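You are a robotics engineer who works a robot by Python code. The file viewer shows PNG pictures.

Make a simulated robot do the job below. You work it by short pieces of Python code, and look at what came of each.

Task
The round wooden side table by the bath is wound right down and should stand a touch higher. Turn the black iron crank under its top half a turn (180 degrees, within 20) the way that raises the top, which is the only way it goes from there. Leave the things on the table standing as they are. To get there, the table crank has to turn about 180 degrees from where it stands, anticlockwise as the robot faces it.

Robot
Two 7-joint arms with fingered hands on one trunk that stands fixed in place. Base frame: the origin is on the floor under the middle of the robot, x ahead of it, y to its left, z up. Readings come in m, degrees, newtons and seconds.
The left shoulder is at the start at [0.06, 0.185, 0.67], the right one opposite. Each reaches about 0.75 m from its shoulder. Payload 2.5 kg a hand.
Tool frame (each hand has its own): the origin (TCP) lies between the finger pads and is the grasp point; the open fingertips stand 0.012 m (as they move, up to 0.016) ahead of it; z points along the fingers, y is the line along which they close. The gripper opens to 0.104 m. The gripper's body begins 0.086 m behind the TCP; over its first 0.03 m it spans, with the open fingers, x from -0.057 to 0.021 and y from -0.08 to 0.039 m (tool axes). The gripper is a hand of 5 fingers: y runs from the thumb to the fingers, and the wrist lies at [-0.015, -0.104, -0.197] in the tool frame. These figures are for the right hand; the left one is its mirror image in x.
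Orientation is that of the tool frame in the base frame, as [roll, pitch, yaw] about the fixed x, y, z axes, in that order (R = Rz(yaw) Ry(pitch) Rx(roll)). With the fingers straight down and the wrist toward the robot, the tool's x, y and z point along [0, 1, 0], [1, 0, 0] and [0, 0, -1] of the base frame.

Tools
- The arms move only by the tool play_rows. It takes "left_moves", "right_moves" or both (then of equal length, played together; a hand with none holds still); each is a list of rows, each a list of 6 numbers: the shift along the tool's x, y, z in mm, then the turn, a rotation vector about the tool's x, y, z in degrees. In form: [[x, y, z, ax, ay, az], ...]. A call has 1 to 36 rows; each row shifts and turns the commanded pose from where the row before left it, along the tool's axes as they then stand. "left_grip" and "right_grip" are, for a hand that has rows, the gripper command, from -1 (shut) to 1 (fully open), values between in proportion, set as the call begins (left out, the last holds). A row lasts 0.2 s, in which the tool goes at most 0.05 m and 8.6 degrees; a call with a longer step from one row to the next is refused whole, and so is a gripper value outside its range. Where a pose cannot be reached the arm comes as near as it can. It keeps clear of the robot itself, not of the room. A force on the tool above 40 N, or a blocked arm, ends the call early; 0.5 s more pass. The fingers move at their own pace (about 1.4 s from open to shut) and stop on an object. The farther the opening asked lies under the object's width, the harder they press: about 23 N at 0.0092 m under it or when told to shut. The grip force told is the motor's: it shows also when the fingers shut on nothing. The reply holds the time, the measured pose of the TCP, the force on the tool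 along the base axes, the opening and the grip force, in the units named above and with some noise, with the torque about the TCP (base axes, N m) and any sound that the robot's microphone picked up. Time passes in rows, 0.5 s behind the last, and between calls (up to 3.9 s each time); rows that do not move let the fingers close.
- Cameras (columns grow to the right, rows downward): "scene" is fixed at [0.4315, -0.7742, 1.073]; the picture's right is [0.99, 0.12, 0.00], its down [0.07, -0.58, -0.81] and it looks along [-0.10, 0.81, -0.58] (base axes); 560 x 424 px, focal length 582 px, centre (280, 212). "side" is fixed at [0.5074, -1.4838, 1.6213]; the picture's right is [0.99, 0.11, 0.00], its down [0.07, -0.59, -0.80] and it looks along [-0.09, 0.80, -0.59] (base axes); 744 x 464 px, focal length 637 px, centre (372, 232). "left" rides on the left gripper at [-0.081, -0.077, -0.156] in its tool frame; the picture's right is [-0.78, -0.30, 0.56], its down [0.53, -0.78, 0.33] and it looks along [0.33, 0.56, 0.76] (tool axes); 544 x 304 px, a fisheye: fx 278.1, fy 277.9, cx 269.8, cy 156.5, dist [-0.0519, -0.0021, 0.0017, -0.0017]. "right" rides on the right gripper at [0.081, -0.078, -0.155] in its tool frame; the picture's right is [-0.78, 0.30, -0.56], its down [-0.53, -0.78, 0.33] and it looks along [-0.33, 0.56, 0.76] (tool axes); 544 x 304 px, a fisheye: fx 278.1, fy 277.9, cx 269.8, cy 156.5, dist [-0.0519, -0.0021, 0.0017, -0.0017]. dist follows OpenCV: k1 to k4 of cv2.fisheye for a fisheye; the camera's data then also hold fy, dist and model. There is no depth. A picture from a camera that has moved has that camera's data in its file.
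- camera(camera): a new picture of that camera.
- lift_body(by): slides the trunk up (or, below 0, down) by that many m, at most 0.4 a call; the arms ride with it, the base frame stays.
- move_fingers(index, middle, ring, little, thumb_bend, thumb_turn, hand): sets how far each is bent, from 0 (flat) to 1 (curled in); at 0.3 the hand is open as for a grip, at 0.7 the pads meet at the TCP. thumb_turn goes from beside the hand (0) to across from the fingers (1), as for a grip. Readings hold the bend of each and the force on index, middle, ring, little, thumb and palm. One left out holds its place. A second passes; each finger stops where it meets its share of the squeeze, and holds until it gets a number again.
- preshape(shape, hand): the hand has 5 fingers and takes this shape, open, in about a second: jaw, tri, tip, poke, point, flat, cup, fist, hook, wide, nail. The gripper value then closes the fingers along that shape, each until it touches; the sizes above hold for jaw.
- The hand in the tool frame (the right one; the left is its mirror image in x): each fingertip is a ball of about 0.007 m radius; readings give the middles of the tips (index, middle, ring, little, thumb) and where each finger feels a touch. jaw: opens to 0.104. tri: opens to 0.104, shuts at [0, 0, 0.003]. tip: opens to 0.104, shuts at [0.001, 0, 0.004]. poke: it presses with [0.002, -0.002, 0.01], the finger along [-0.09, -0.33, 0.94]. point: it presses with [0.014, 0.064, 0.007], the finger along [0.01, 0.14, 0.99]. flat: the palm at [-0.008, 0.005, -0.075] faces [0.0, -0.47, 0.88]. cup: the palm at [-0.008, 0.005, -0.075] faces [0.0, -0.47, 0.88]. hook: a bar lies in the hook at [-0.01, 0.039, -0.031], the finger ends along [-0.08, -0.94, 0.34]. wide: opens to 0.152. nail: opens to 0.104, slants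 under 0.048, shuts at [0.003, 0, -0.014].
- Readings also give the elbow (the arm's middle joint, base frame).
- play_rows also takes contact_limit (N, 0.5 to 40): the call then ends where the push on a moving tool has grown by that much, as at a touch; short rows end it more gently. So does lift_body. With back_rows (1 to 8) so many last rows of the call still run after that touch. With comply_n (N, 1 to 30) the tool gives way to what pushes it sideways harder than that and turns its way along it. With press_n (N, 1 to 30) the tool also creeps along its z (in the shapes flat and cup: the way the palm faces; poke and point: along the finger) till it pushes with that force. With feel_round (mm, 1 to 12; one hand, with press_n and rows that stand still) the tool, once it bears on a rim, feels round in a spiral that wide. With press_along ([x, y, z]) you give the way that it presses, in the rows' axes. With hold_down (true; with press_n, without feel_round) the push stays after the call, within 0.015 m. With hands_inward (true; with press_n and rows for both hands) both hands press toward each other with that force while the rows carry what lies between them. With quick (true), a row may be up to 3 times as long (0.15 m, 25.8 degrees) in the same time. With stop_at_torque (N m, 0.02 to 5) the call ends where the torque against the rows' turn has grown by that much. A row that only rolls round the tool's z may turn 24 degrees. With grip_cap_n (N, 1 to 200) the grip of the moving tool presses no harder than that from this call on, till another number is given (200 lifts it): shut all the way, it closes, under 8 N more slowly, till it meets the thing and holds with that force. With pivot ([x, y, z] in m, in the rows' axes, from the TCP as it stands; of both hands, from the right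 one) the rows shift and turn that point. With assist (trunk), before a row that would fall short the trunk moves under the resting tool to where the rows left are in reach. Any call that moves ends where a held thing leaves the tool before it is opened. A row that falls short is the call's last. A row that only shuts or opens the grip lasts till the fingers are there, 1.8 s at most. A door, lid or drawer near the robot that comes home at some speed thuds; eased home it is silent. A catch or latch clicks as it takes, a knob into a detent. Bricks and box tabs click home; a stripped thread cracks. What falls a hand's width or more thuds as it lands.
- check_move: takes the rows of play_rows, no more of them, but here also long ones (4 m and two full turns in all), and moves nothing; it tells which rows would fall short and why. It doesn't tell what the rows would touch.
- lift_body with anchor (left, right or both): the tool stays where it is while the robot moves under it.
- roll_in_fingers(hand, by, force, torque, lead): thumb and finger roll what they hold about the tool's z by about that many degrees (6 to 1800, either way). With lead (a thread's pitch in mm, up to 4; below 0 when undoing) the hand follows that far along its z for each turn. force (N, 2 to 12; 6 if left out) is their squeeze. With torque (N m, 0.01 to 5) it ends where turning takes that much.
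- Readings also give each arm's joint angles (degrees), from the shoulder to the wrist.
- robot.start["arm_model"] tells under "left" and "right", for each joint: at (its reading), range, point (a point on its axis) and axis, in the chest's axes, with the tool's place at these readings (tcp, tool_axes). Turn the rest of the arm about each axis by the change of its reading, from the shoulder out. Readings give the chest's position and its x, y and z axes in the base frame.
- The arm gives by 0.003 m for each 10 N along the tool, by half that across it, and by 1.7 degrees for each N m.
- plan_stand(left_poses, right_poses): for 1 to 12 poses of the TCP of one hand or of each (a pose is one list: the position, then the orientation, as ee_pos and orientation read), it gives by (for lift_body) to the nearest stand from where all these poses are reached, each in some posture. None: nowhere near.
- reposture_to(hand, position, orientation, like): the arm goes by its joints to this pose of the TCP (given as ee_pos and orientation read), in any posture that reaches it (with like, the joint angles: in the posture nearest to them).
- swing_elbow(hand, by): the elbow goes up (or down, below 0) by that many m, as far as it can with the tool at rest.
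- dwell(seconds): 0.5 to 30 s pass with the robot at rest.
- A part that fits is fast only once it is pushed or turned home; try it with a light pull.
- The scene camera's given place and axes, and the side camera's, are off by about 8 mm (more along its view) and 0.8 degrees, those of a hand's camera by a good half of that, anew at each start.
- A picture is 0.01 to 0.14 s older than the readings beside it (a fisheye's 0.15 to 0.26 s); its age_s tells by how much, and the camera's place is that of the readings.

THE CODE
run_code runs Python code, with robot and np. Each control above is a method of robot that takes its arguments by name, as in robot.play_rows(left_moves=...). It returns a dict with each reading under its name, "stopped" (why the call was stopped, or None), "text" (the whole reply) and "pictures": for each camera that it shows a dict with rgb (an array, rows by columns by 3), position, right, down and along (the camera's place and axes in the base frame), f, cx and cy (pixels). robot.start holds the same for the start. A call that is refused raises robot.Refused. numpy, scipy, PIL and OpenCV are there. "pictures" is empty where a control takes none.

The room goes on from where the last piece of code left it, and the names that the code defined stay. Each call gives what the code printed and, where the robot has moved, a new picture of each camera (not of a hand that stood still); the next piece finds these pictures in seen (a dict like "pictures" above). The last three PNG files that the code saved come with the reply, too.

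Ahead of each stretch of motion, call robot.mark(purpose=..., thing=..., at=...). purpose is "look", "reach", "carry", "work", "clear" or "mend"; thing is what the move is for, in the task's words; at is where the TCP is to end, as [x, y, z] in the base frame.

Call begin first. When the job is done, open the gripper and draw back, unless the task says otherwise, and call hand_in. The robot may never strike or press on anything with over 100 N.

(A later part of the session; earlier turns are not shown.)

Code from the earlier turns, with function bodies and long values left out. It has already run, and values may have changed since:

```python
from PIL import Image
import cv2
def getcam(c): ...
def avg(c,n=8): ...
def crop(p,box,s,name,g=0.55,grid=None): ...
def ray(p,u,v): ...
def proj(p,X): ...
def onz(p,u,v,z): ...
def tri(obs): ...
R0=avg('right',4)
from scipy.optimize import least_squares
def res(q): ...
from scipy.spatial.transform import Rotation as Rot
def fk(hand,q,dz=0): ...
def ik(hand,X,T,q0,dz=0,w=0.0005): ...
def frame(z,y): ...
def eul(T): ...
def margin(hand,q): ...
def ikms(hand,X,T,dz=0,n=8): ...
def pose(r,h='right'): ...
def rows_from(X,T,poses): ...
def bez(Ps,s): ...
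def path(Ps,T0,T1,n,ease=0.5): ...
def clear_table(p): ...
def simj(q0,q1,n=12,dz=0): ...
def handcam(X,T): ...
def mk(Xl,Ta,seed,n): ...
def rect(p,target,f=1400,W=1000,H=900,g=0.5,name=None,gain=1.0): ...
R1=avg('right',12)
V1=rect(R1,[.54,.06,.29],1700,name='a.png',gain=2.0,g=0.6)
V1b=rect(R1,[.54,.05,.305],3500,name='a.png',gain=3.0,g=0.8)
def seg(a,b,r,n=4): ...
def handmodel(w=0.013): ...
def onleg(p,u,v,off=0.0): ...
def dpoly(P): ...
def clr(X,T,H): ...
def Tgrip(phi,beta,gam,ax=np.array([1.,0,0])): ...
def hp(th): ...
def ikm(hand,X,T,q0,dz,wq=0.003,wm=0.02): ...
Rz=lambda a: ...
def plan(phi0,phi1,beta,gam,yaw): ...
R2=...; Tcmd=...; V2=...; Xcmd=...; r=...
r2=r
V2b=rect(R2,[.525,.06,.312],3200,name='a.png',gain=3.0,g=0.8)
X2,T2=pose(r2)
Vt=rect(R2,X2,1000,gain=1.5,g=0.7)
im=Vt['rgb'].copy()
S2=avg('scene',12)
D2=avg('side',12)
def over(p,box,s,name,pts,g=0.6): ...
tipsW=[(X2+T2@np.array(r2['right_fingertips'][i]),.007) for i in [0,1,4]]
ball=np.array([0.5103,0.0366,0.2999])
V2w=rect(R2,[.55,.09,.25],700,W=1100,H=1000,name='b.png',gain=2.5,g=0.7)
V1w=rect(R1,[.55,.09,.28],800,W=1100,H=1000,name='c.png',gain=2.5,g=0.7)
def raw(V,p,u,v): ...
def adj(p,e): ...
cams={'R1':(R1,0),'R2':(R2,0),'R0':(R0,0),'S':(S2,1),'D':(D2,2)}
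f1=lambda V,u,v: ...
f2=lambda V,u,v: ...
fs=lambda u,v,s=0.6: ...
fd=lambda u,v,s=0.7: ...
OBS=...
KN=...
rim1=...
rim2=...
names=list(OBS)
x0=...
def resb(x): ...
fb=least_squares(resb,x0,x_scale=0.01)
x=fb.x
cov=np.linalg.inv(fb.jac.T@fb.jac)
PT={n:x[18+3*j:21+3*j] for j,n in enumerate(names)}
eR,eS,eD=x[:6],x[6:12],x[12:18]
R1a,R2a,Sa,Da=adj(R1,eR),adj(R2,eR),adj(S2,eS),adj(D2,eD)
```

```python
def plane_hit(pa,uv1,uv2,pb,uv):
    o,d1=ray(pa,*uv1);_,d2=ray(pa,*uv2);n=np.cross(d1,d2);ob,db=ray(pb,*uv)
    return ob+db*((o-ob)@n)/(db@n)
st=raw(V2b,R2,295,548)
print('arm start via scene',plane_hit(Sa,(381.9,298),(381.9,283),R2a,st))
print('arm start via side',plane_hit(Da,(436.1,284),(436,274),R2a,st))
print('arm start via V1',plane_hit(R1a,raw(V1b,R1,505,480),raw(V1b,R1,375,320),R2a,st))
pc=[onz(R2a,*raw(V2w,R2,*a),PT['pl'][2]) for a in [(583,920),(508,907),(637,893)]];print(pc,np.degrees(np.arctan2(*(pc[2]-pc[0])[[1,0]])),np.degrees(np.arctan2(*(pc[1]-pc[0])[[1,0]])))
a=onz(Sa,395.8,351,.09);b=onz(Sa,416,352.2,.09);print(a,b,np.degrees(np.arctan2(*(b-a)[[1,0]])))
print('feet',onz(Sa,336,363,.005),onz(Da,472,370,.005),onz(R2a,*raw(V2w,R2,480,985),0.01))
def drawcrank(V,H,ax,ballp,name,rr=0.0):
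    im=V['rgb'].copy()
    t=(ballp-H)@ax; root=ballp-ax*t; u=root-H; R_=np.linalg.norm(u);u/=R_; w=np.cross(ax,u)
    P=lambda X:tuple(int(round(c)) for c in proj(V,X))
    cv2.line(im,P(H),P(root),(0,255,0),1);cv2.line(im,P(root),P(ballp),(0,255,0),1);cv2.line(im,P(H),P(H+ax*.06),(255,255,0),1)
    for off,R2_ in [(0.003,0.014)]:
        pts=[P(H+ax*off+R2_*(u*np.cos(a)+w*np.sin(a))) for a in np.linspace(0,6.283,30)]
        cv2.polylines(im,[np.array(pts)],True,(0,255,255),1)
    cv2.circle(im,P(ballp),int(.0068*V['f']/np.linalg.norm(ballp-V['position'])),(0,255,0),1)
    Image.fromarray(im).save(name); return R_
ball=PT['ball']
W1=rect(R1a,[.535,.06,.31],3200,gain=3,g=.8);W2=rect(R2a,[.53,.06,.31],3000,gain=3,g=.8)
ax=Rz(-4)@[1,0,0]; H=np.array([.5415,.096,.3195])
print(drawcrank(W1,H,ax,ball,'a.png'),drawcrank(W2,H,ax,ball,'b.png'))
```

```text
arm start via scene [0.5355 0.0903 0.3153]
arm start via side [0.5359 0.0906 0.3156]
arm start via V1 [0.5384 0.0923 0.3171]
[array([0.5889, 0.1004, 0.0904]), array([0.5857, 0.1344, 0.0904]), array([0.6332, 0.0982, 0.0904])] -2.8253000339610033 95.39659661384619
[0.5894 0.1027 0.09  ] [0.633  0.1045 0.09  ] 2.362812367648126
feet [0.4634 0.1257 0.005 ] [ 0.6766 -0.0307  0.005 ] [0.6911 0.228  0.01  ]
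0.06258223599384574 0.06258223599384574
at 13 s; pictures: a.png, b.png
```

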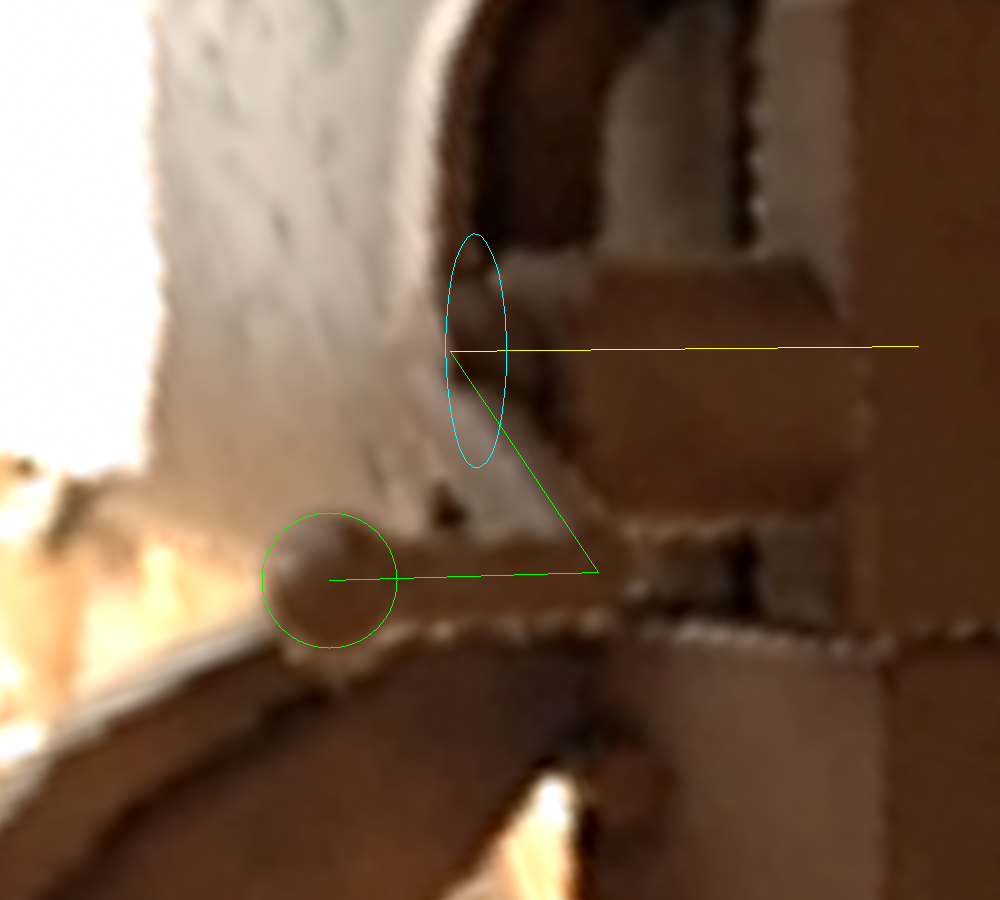

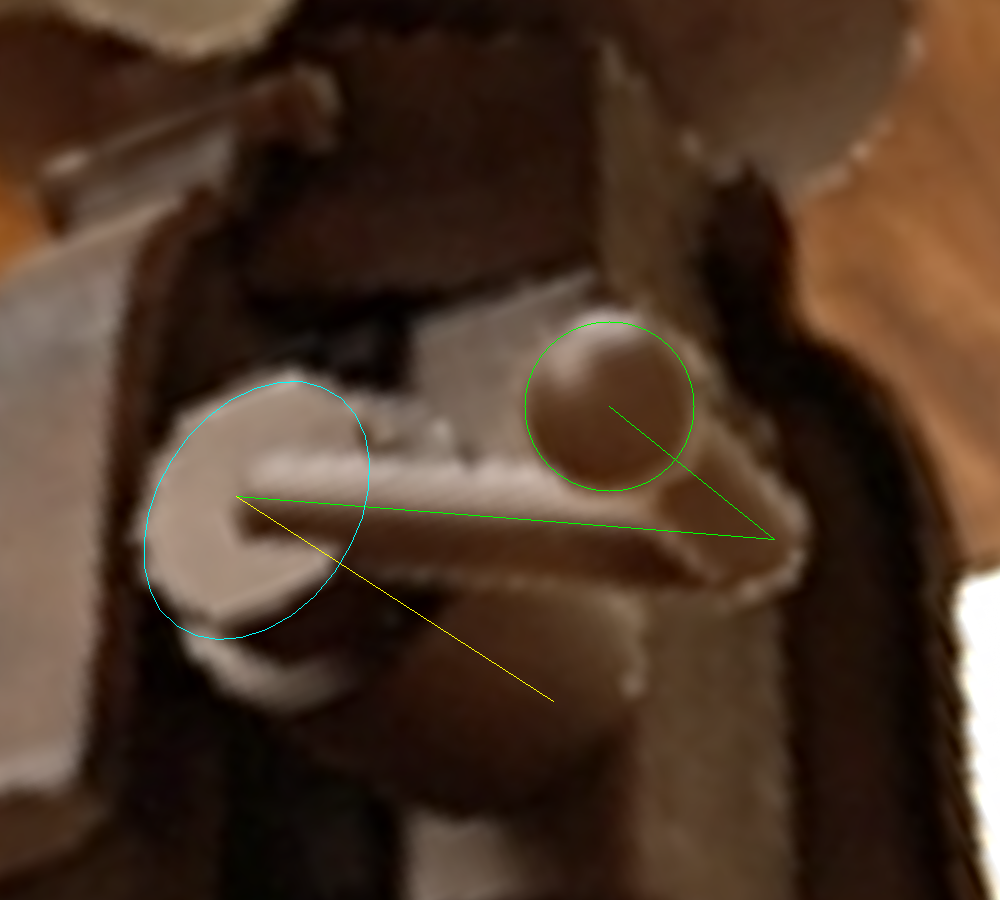

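```python
ax=np.array([1.,0,0]); H=np.array([.5365,.0915,.316])
print(drawcrank(W1,H,ax,ball,'a.png'),drawcrank(W2,H,ax,ball,'b.png'))
WS=rect(Sa,[.53,.06,.31],9000,gain=2,g=.7); drawcrank(WS,H,ax,ball,'c.png')
```

```text
0.05521824434847188 0.05521824434847188
at 13 s; pictures: a.png, b.png, c.png
```

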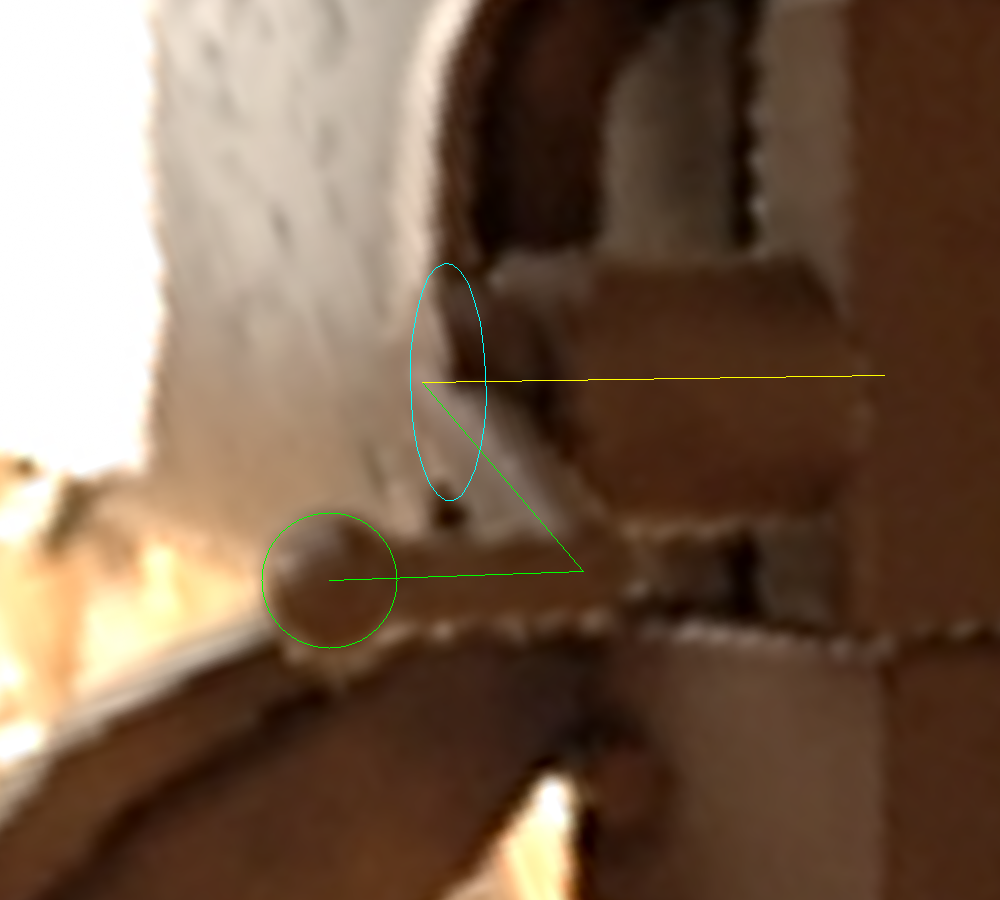

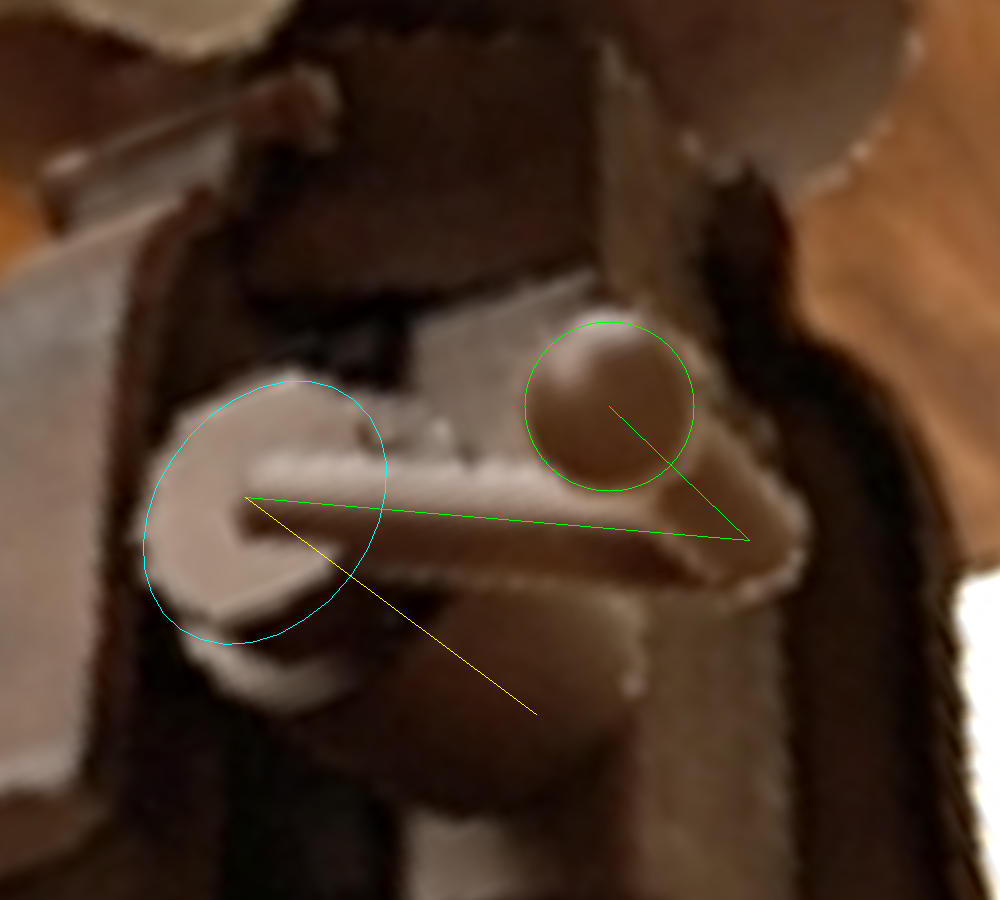

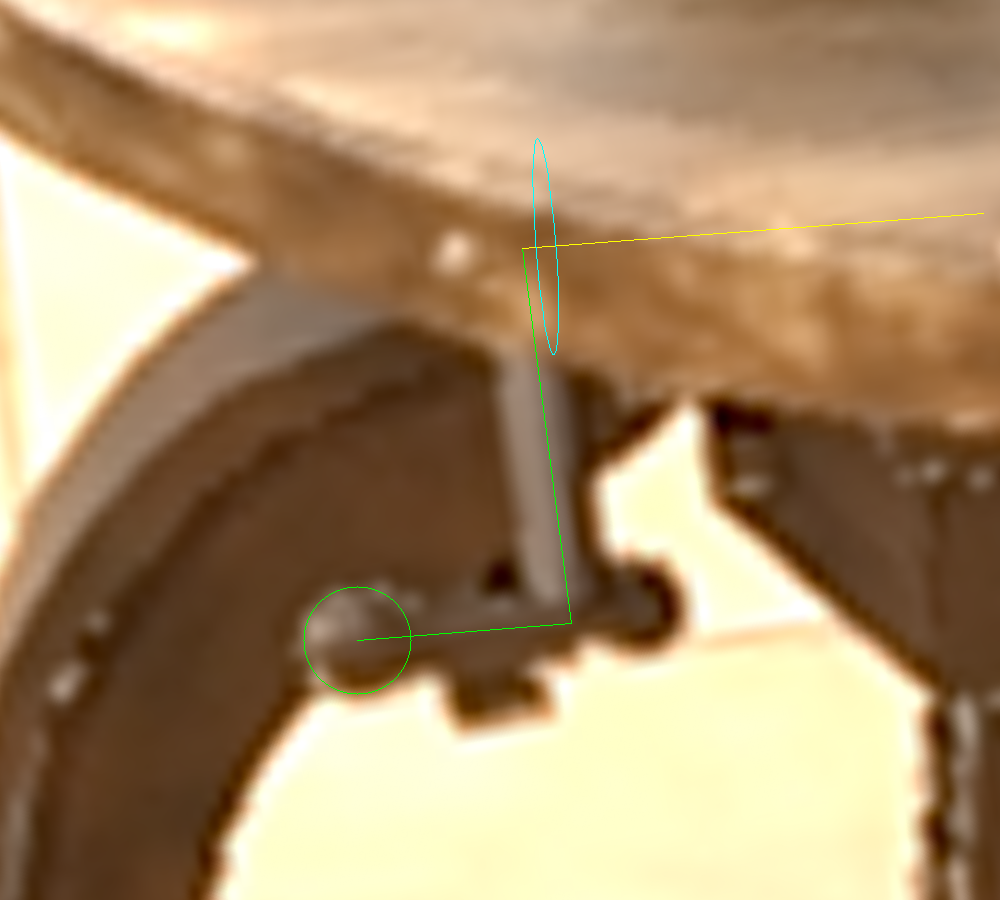

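```python
TC=np.array([.618,.124]);ZU=0.429
legdir=np.array([0.46,0.128])-TC; legdir/=np.linalg.norm(legdir); legn=np.array([-legdir[1],legdir[0]])
prof=np.array([onleg(R1a,*raw(V1,R1,u,v)) for u,v in [(75,890),(110,700),(170,570),(250,485),(350,432),(440,405),(440,280),(435,150),(470,80),(500,40)]])
poly=np.vstack([[prof[0][0]+.005,0],prof,[0,prof[-1][1]],[0,0]]);print(prof.T)
def handtri(w=0.011):
    Hh=[]; o=(w-0.007)/0.052
    for x in [0.009,-0.009]:
        mcp=(x,0.028,-0.062); pip=(x,0.040+0.024*o,-0.022-0.012*o); tip=(x,w,0.004)
        Hh+=seg(mcp,pip,0.011)+seg(pip,tip,0.008)
    for x,dz in [(-0.028,0),(-0.045,-0.008)]:
        Hh+=seg((x,0.028,-0.064+dz),(x,0.015,-0.022+dz),0.011)+seg((x,0.015,-0.022+dz),(x,-0.008,-0.032+dz),0.009)
    for x in [-0.041,-0.018,0.005]: Hh+=seg((x,-0.035,-0.112),(x,0.022,-0.07),0.018)
    tj=(0,-0.032-0.024*o,-0.035)
    Hh+=seg((0.003,-0.033,-0.09),tj,0.016)+seg(tj,(0,-w,0.003),0.009)
    Hh+=seg((-0.015,-0.066,-0.147),(-0.015,-0.104,-0.197),0.042,3)
    Hh+=[(np.array([0.085,-0.085,-0.165]),0.03)]
    return np.array([h[0] for h in Hh]),np.array([h[1] for h in Hh])
HT=handtri()
hub=np.array([.518,.0915,.316]); rad=np.hypot(*(ball-H)[1:]); th0=np.degrees(np.arctan2(*(ball-H)[[2,1]]))%360; print(rad,th0)
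GP=np.array([0,0.0,0.004])   # the point of the tool that sits on the handle
def gp(a,phi0,phi1,beta,gam,yaw):
    T=Rz(yaw)@Tgrip(phi0+(phi1-phi0)*a/180,beta,gam)
    return hp(th0-a)-T@GP,T
def plan(prm):
    X0,T0=gp(0,*prm)
    return path([Xcmd,X0-[0.03,0,0],X0],Tcmd,T0,6,0)+[gp(a,*prm) for a in np.linspace(0,180,25)[1:]]
for prm in [(40,-140,10,8,12),(45,-135,10,5,10),(30,-130,10,8,12),(30,-110,12,8,10),(30,-150,8,10,12),(45,-135,10,5,16),(35,-115,10,5,10),(25,-115,10,5,8),(20,-160,5,12,12)]:
    pp=plan(prm)
    rr=robot.check_move(right_moves=rows_from(Xcmd,Tcmd,pp))
    print(prm,rr['text'].split('\n')[0][:170], np.array([clr(X,T,HT) for X,T in pp[6:]]).min(0))
```

```text
[[0.1588 0.1499 0.1355 0.1165 0.0924 0.0699 0.07   0.0714 0.0627 0.0552]
 [0.1796 0.2246 0.2546 0.2738 0.2857 0.2916 0.3219 0.3527 0.3694 0.379 ]]
0.05521824434847188 198.07716343965012
(40, -140, 10, 8, 12) every row is in reach [0.0164 0.0132]
(45, -135, 10, 5, 10) every row is in reach [0.0152 0.0127]
(30, -130, 10, 8, 12) every row is in reach [0.0171 0.0083]
(30, -110, 12, 8, 10) every row is in reach [0.0211 0.0043]
(30, -150, 8, 10, 12) every row is in reach [0.0163 0.013 ]
(45, -135, 10, 5, 16) every row is in reach [0.0137 0.0115]
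(35, -115, 10, 5, 10) every row is in reach [0.0156 0.0069]
(25, -115, 10, 5, 8) every row is in reach [0.0159 0.0071]
(20, -160, 5, 12, 12) every row is in reach [0.0168 0.0085]
at 13 s; pictures: scene, side
```

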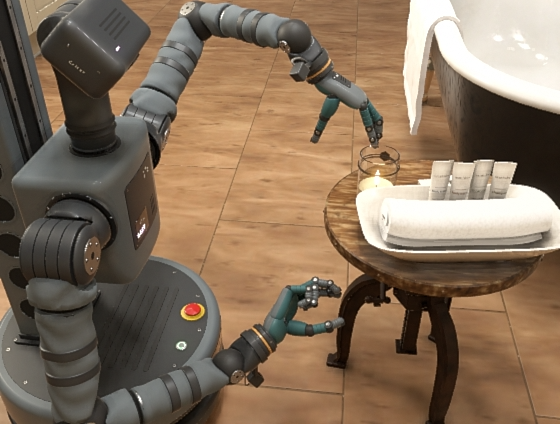

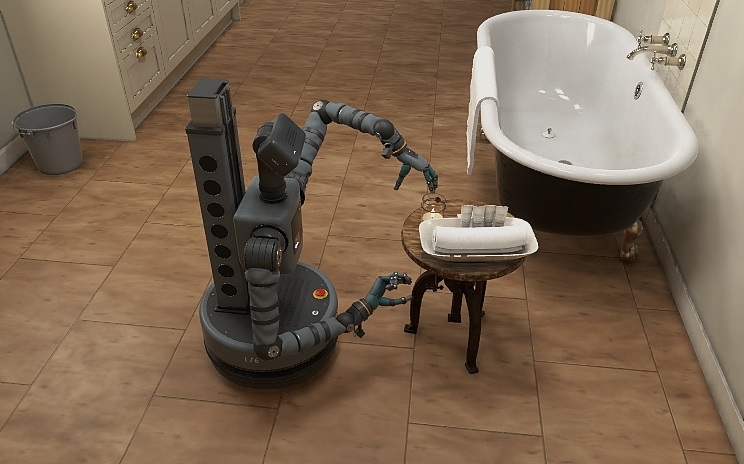

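```python
for prm in [(38,-142,10,8,8),(38,-142,10,6,6),(38,-142,10,6,3),(35,-145,10,8,9)]:
    pp=plan(prm)
    rr=robot.check_move(right_moves=rows_from(Xcmd,Tcmd,pp))
    print(prm,rr['text'].split('\n')[0][:170], np.array([clr(X,T,HT) for X,T in pp[6:]]).min(0))
prm=(38,-142,10,8,9)
X0,T0=gp(0,*prm)
ps=path([Xcmd,X0-[0.04,0.002,0],X0],Tcmd,T0,10,0.7)
rows=rows_from(Xcmd,Tcmd,ps)
ck=robot.check_move(right_moves=rows+rows_from(X0,T0,[gp(a,*prm) for a in np.linspace(0,180,25)[1:]]))['text'];print(ck)
if ck.startswith('every'):
    robot.mark(purpose='reach',thing='table crank',at=X0.tolist())
    r=robot.play_rows(right_moves=rows,right_grip=-0.25)
    Xcmd,Tcmd=X0,T0
    show=lambda r:print('\n'.join(l for l in r['text'].split('\n') if not l.startswith(('left','chest','trunk'))))
    show(r);print(X0,eul(T0))
    R3=avg('right',8);R3a=adj(R3,eR)
    W3=rect(R3a,[.52,.05,.305],1800,gain=3,g=.8); drawcrank(W3,H,ax,ball,'a.png')
```

```text
(38, -142, 10, 8, 8) every row is in reach [0.016  0.0152]
(38, -142, 10, 6, 6) every row is in reach [0.0146 0.0165]
(38, -142, 10, 6, 3) right hand would fall short: row 30 (row 30: the arm would meet the robot's body; short by 0.007 m and 8.0 degrees; no clear posture reaches the last pose from here; it d [0.0146 0.0171]
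(35, -145, 10, 8, 9) every row is in reach [0.0155 0.0154]
every row is in reach
right fingertips at the last pose, as now bent (base frame): [[0.527, 0.117, 0.322], [0.522, 0.127, 0.307], [0.453, 0.142, 0.32], [0.443, 0.146, 0.313], [0.507, 0.167, 0.352]]
time_s: 15.7
right_ee_pos: [0.5124, 0.0399, 0.2983]
right_orientation: [84.7, 52.4, 82.7]
right_force: [-0.2, 0.5, 0.5]
right_ft_torque: [-0.01, -0.05, 0.0]
right_grip_width: 0.0368
right_gripper_force: 0.1
right_shape: tri
right_bend: [0.55, 0.55, 0.95, 0.96, 0.56, 1.0]
right_finger forces: [0.0, 0.1, 0.0, 0.0, 0.0, 0.0]
right_fingertips: [[0.0091, 0.0255, 0.0029], [-0.0095, 0.0258, 0.0038], [-0.0245, -0.007, -0.0556], [-0.036, -0.0083, -0.0623], [-0.0002, -0.0271, 0.0028]]
right_joint angles: [17.0, 12.5, -55.8, 79.7, 52.4, 40.4, -94.4]
right_elbow: [0.1463, -0.2256, 0.2976]
right joints allow a turn about the tool's z of: [40.0, -40.0]
[0.514  0.0392 0.2987] [85.0825 52.2714 82.6793]
at 16 s; pictures: scene, right, side, a.png
```

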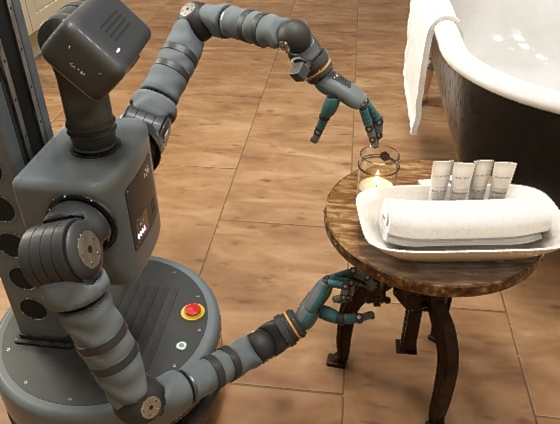

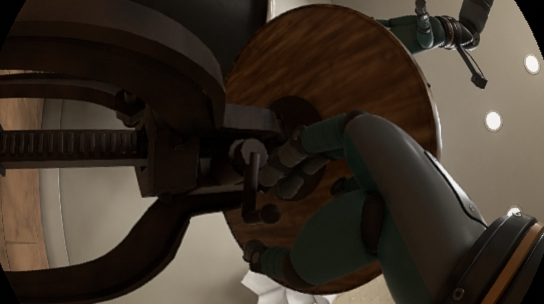

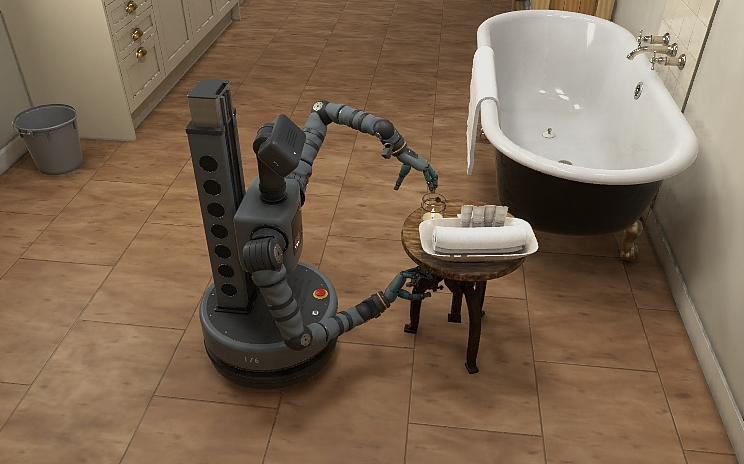

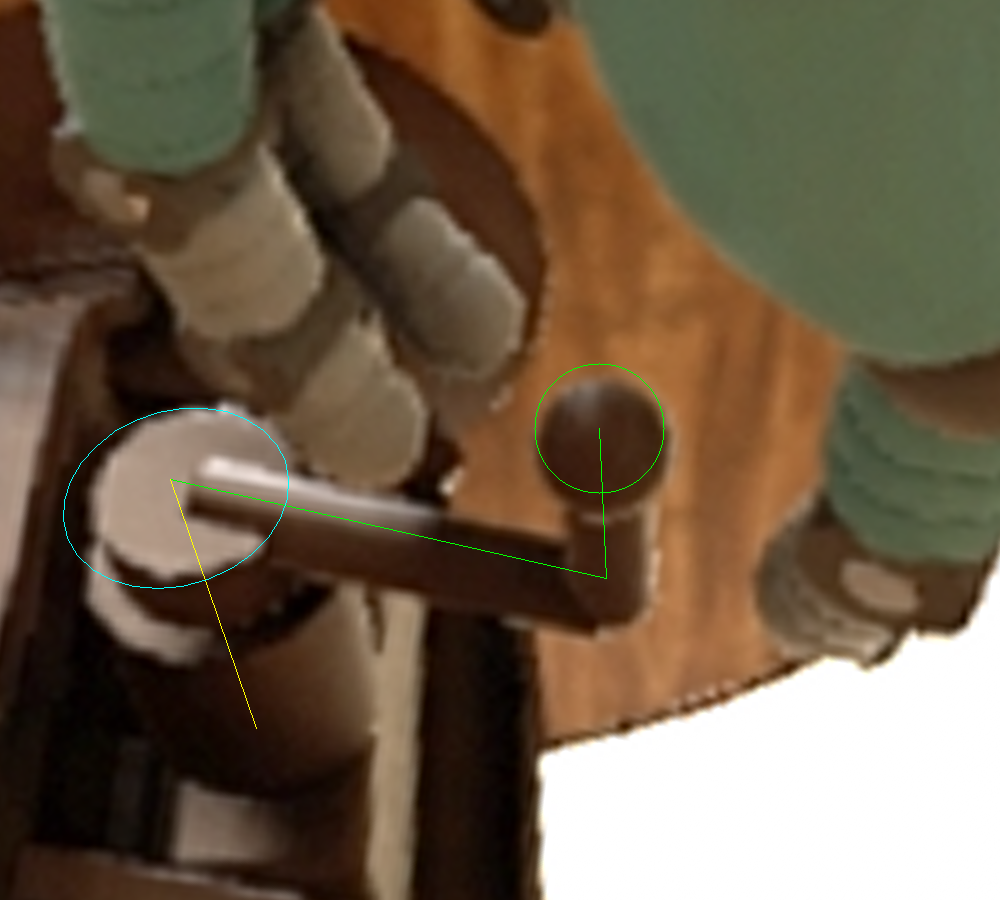

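```python
robot.mark(purpose='reach',thing='table crank',at=X0.tolist())
r=robot.play_rows(right_moves=[[0]*6]*3,right_grip=-1,grip_cap_n=18)
show(r)
R4=avg('right',6);R4a=adj(R4,eR)
W4=rect(R4a,[.52,.05,.305],1800,gain=3,g=.8); drawcrank(W4,H,ax,ball,'a.png')
```

```text
time_s: 17.8
right_ee_pos: [0.5147, 0.039, 0.2986]
right_orientation: [84.8, 52.1, 82.5]
right_force: [2.9, 0.2, 0.3]
right_mean force: [1.13, 0.3, 0.1]
right_ft_torque: [0.0, -0.18, -0.06]
right_grip_width: 0.0
right_gripper_force: 18.1
right_shape: tri
right_bend: [0.7, 0.7, 0.99, 1.0, 0.69, 1.0]
right_finger forces: [14.4, 18.0, 0.1, 0.0, 16.1, 0.0]
right_fingertips: [[0.011, 0.0018, 0.0038], [-0.0068, 0.0083, 0.0041], [-0.0253, -0.0071, -0.0611], [-0.0362, -0.0071, -0.0663], [0.0013, -0.0091, 0.0028]]
right_touch: [[0.0062, 0.0027, -0.004], [-0.0044, 0.005, 0.0071], -, -, [0.0014, -0.0046, -0.0007]]
right_joint angles: [17.0, 12.4, -55.5, 79.6, 52.6, 40.4, -94.3]
right_elbow: [0.1463, -0.2256, 0.2976]
right joints allow a turn about the tool's z of: [40.0, -40.0]
at 18 s; pictures: scene, right, side, a.png
```

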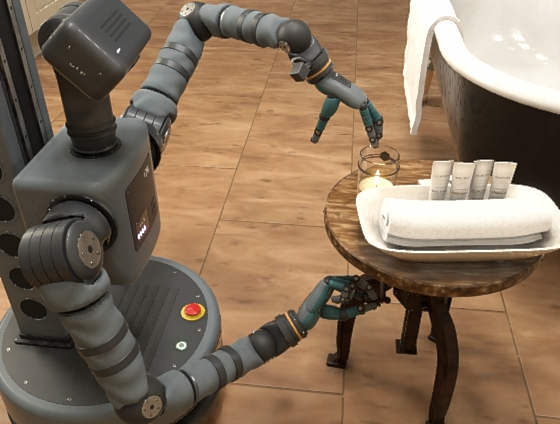

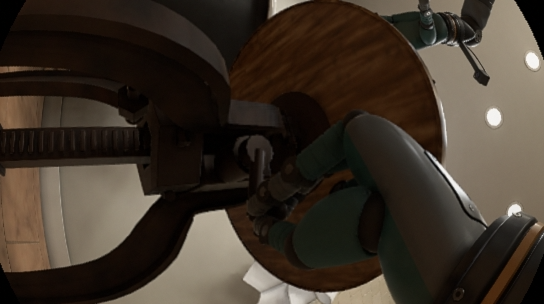

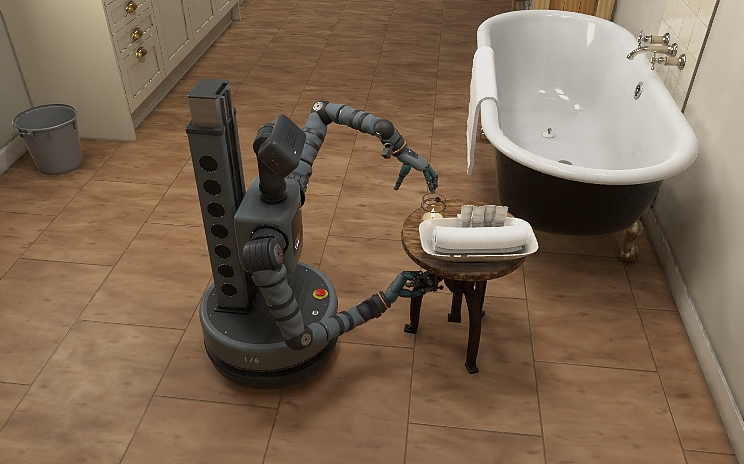

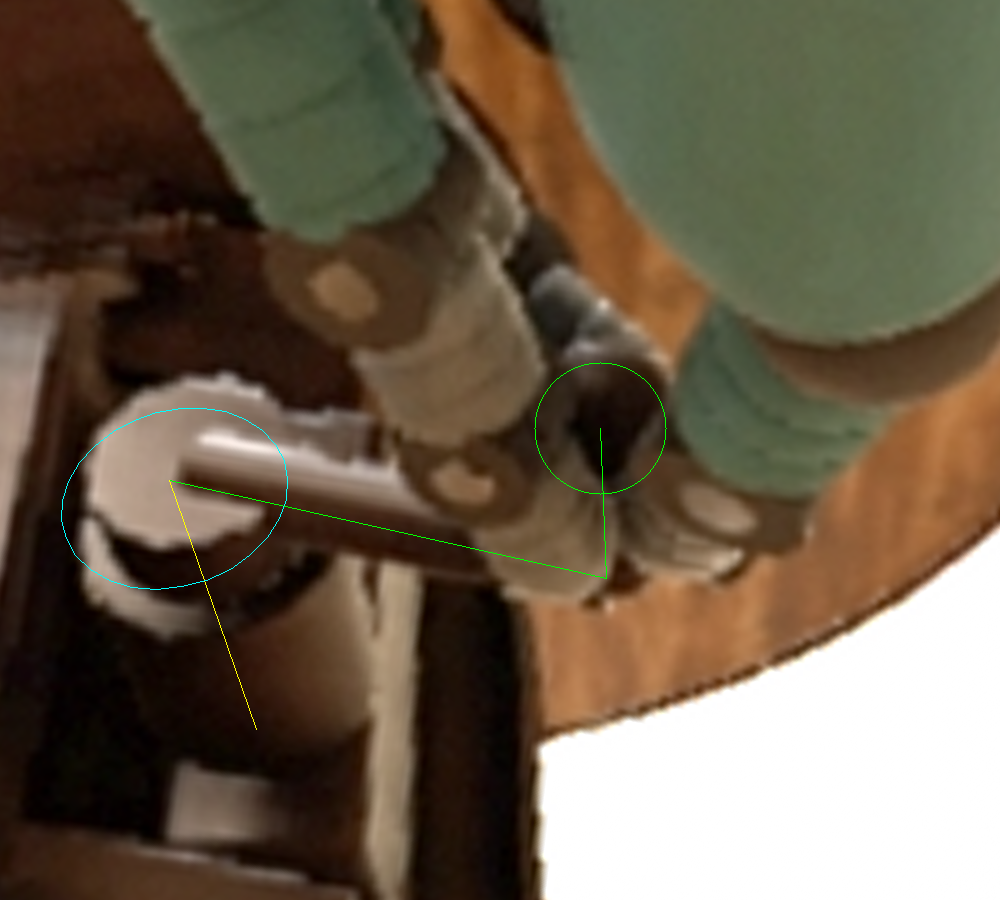

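```python
def arc(a0,a1,n,lim=22):
    global Xcmd,Tcmd
    ps=[gp(a,*prm) for a in np.linspace(a0,a1,n+1)[1:]]
    r=robot.play_rows(right_moves=rows_from(Xcmd,Tcmd,ps),contact_limit=lim)
    Xcmd,Tcmd=ps[-1]
    X,T=pose(r);G=X+T@GP;d=G-hub
    ang=np.degrees(np.arctan2(d[2],d[1]));u=np.array([0,*d[1:]])/np.hypot(*d[1:]);t=np.cross([-1,0,0],u)
    F=np.array(r['right_force'])
    print('stopped',r['stopped'],'turned',(th0-ang)%360,'r',np.hypot(*d[1:]),'F rad/tan/ax',F@u,F@t,F[0],'err',X-Xcmd,Rot.from_matrix(Tcmd.T@T).as_rotvec(degrees=True))
    return r
robot.mark(purpose='work',thing='table crank',at=gp(180,*prm)[0].tolist())
r=arc(0,45,7);show(r)
R5=avg('right',6);R5a=adj(R5,eR)
def ballat(a): 
    p=hp(th0-a).copy();p[0]=ball[0];return p
W5=rect(R5a,[.52,.07,.32],1500,gain=3,g=.8); drawcrank(W5,H,ax,ballat(45),'a.png')
```

```text
stopped None turned 41.98452147033959 r 0.0566240571865648 F rad/tan/ax 1.6389857532173526 -4.44564120243082 6.8 err [ 0.0009 -0.0025 -0.002 ] [0.3012 0.1666 0.0386]
time_s: 19.9
right_ee_pos: [0.515, 0.0396, 0.3382]
right_orientation: [-32.5, 77.2, -31.2]
right_force: [6.8, -3.3, -3.4]
right_ft_torque: [0.01, 0.0, -0.01]
right_grip_width: 0.0
right_gripper_force: 17.8
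right_shape: tri
right_bend: [0.71, 0.7, 1.0, 1.0, 0.69, 1.0]
right_finger forces: [15.5, 14.9, 0.0, 0.1, 14.2, 0.0]
right_fingertips: [[0.0103, -0.0004, 0.0031], [-0.0082, 0.0067, 0.0037], [-0.0251, -0.0044, -0.0661], [-0.0363, -0.0057, -0.07], [0.0001, -0.0068, 0.0015]]
right_touch: [[0.006, 0.0032, -0.005], [-0.0047, 0.0059, 0.0004], -, -, [0.0002, -0.0031, -0.0006]]
right_joint angles: [5.0, 4.4, -29.3, 102.8, 45.1, -13.2, -139.4]
right_elbow: [0.1063, -0.1966, 0.2821]
right joints allow a turn about the tool's z of: [110.0, -20.0]
at 20 s; pictures: scene, right, side, a.png
```

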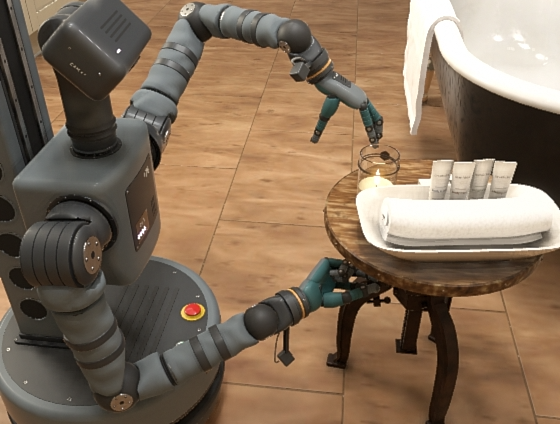

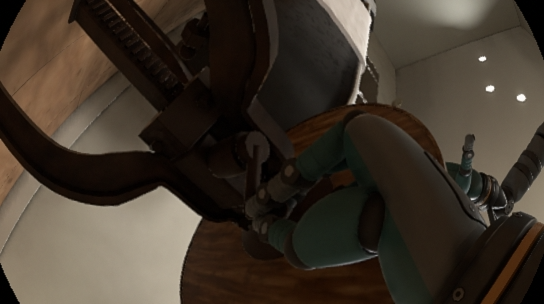

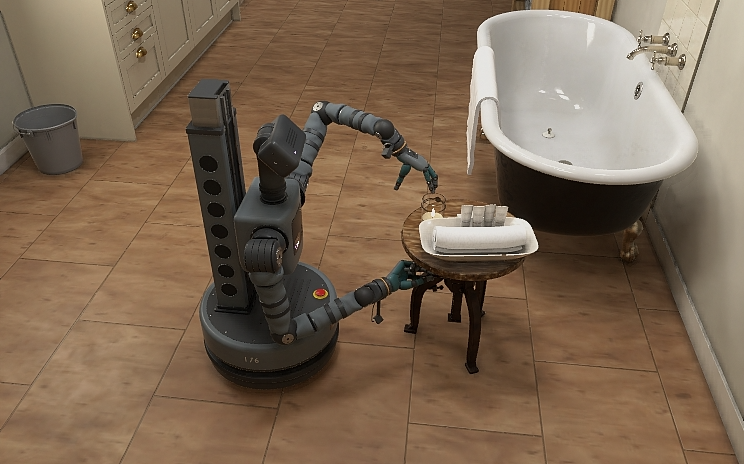

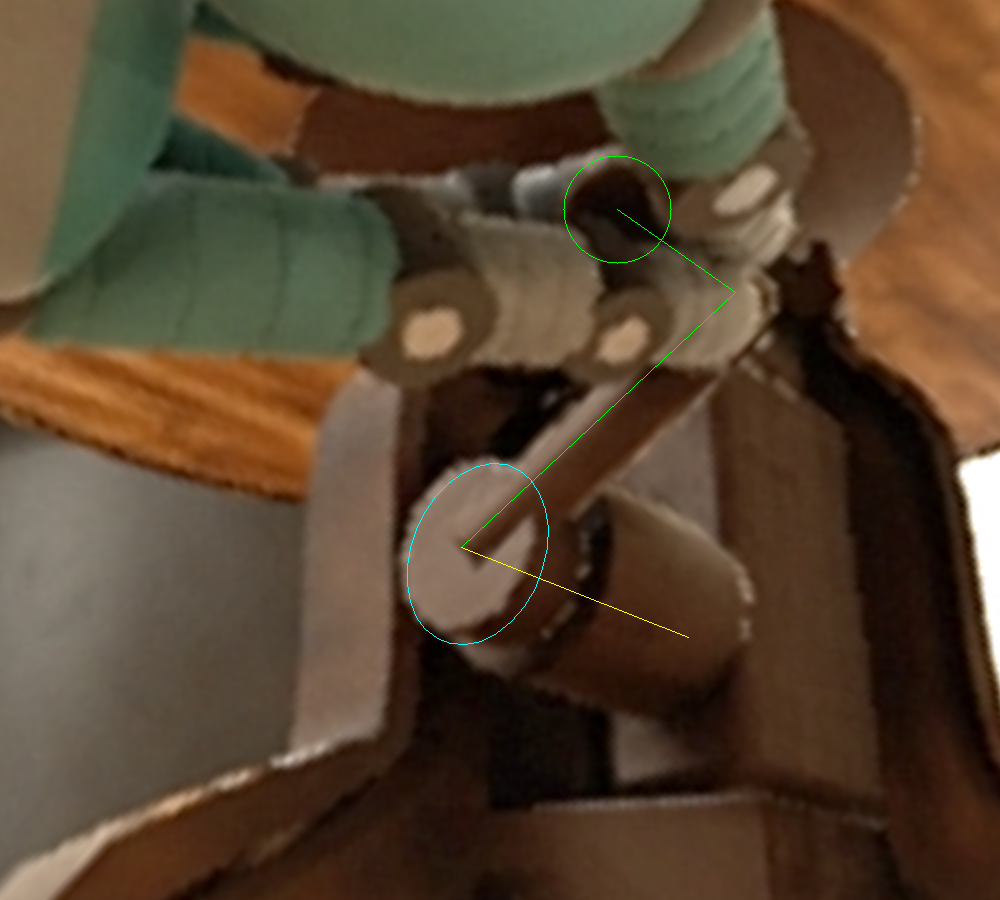

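```python
hub[0]+=0.001
ck=robot.check_move(right_moves=rows_from(Xcmd,Tcmd,[gp(a,*prm) for a in np.linspace(45,183,22)[1:]]))['text'];print(ck)
if ck.startswith('every'):
    r=arc(45,120,12);show(r)
    R6=avg('right',6);R6a=adj(R6,eR)
    W6=rect(R6a,[.52,.09,.33],1500,gain=3,g=.8); drawcrank(W6,H,ax,ballat(120),'a.png')
```

```text
every row is in reach
right fingertips at the last pose, as now bent (base frame): [[0.519, 0.14, 0.338], [0.517, 0.144, 0.319], [0.445, 0.136, 0.316], [0.437, 0.142, 0.308], [0.514, 0.15, 0.335]]
stopped None turned 117.74812895962343 r 0.055423045993527764 F rad/tan/ax 1.9392731767026465 -4.692464123051089 3.3 err [-0.0001 -0.0021  0.0006] [-0.0531  0.0657 -0.0062]
time_s: 23.2
right_ee_pos: [0.5151, 0.0996, 0.37]
right_orientation: [-80.8, 6.5, -71.1]
right_force: [3.3, -4.3, 2.7]
right_ft_torque: [0.0, -0.01, 0.02]
right_grip_width: 0.0
right_gripper_force: 17.9
right_shape: tri
right_bend: [0.71, 0.7, 1.0, 1.0, 0.69, 1.0]
right_finger forces: [13.1, 11.7, 0.0, 0.0, 14.2, 0.0]
right_fingertips: [[0.0089, -0.0005, 0.0031], [-0.0082, 0.0067, 0.0037], [-0.0251, -0.0044, -0.0661], [-0.0363, -0.0057, -0.07], [0.0012, -0.0058, 0.0024]]
right_touch: [[0.0063, 0.0022, -0.0034], [-0.0054, 0.0062, -0.0004], -, -, [0.0002, -0.003, -0.0027]]
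right_joint angles: [36.4, 2.8, -59.0, 104.9, -8.3, -73.1, -127.8]
right_elbow: [0.2271, -0.181, 0.3409]
right joints allow a turn about the tool's z of: [200.0, -120.0]
at 23 s; pictures: scene, right, side, a.png
```

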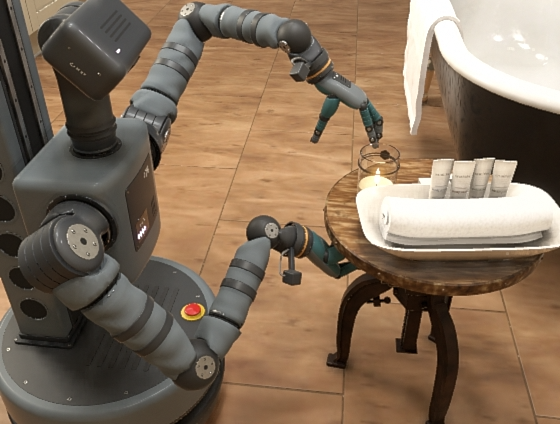

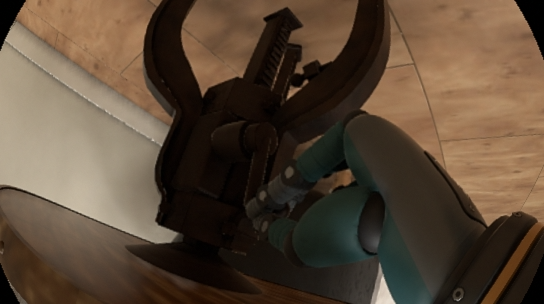

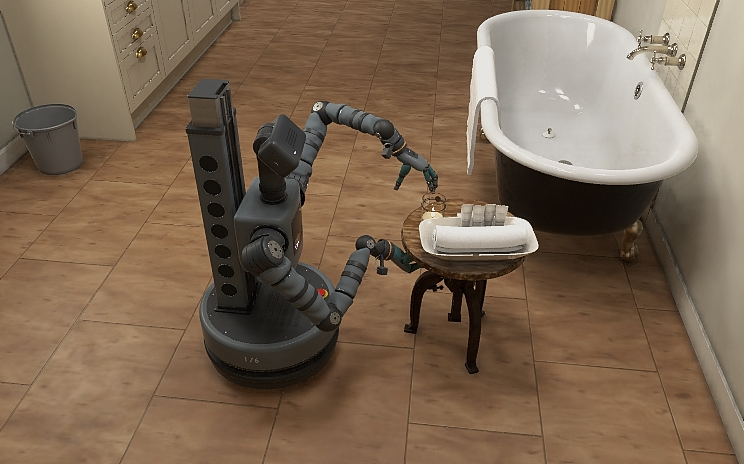

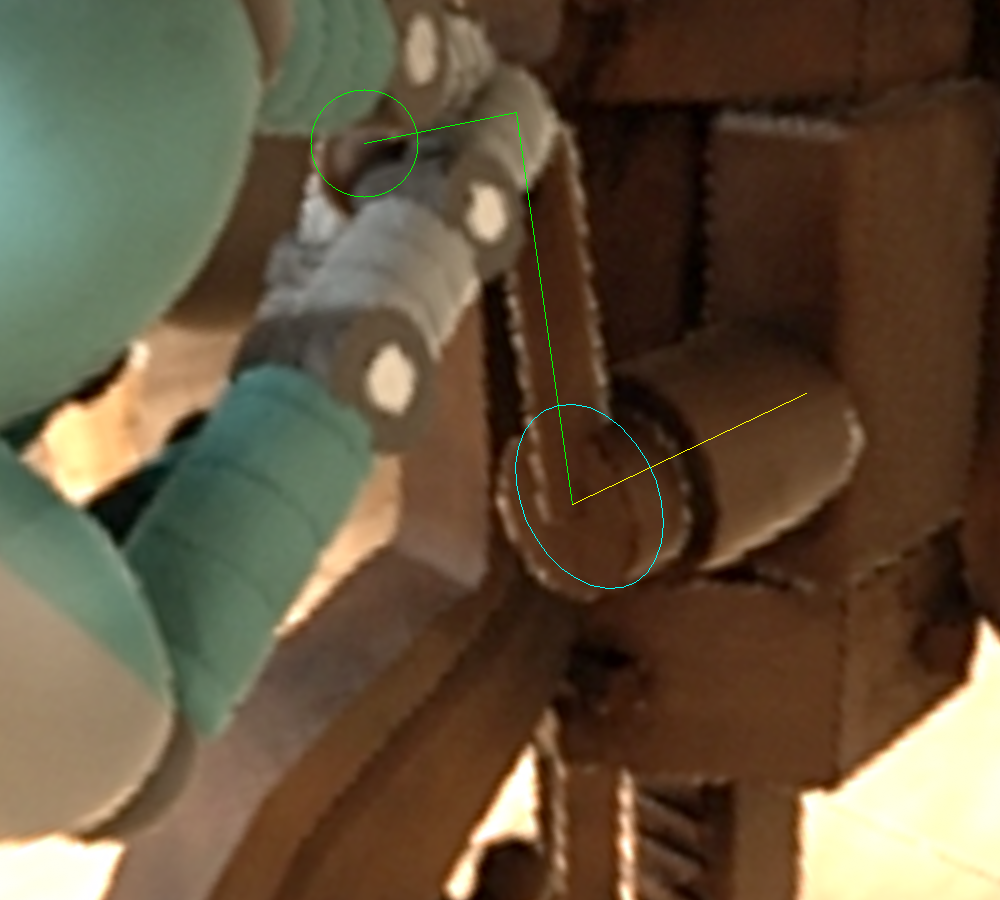

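```python
for a in [140,160,182]: print(a,handcam(*gp(a,*prm))['position'],clr(*gp(a,*prm),HT))
ck=robot.check_move(right_moves=rows_from(Xcmd,Tcmd,[gp(a,*prm) for a in np.linspace(120,182,11)[1:]]))['text'];print(ck)
if ck.startswith('every'):
    r=arc(120,182,10,15);show(r)
    R7=avg('right',6);R7a=adj(R7,eR)
    W7=rect(R7a,[.52,.11,.33],1500,gain=3,g=.8); drawcrank(W7,H,ax,ballat(180),'a.png')
```

```text
140 [0.3835 0.0043 0.4417] (np.float64(0.019042071011850563), np.float64(0.014905614141884103))
160 [0.3784 0.0508 0.4562] (np.float64(0.026090757110661465), np.float64(0.014737220421560178))
182 [0.3715 0.104  0.4526] (np.float64(0.027397645495221362), np.float64(0.014062911887531174))
every row is in reach
right fingertips at the last pose, as now bent (base frame): [[0.518, 0.141, 0.338], [0.517, 0.144, 0.32], [0.445, 0.136, 0.317], [0.437, 0.142, 0.308], [0.514, 0.148, 0.335]]
stopped None turned 179.94568676653526 r 0.055825382047879214 F rad/tan/ax 2.6897070572557973 -5.643179595418559 3.4 err [ 0.0007 -0.      0.0021] [ 0.1235  0.1317 -0.2008]
time_s: 26.0
right_ee_pos: [0.516, 0.1431, 0.3336]
right_orientation: [-95.6, -54.4, -64.1]
right_force: [3.4, 0.8, 6.2]
right_ft_torque: [-0.06, 0.13, -0.03]
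right_grip_width: 0.0
right_gripper_force: 18.4
right_shape: tri
right_bend: [0.71, 0.7, 1.0, 1.0, 0.69, 1.0]
right_finger forces: [15.8, 14.0, 0.0, 0.0, 15.4, 0.1]
right_fingertips: [[0.0089, -0.0005, 0.0031], [-0.0084, 0.0061, 0.0031], [-0.0251, -0.0044, -0.0661], [-0.0363, -0.0057, -0.07], [0.0012, -0.0057, 0.0019]]
right_touch: [[0.0062, 0.002, -0.006], [-0.0056, 0.0055, 0.0016], -, -, [0.0009, -0.0024, -0.0034]]
right_joint angles: [58.4, -15.3, -91.6, 72.3, -7.4, -97.8, -145.8]
right_elbow: [0.2774, -0.0944, 0.4164]
right joints allow a turn about the tool's z of: [150.0, -10.0]
at 26 s; pictures: scene, right, side, a.png
```

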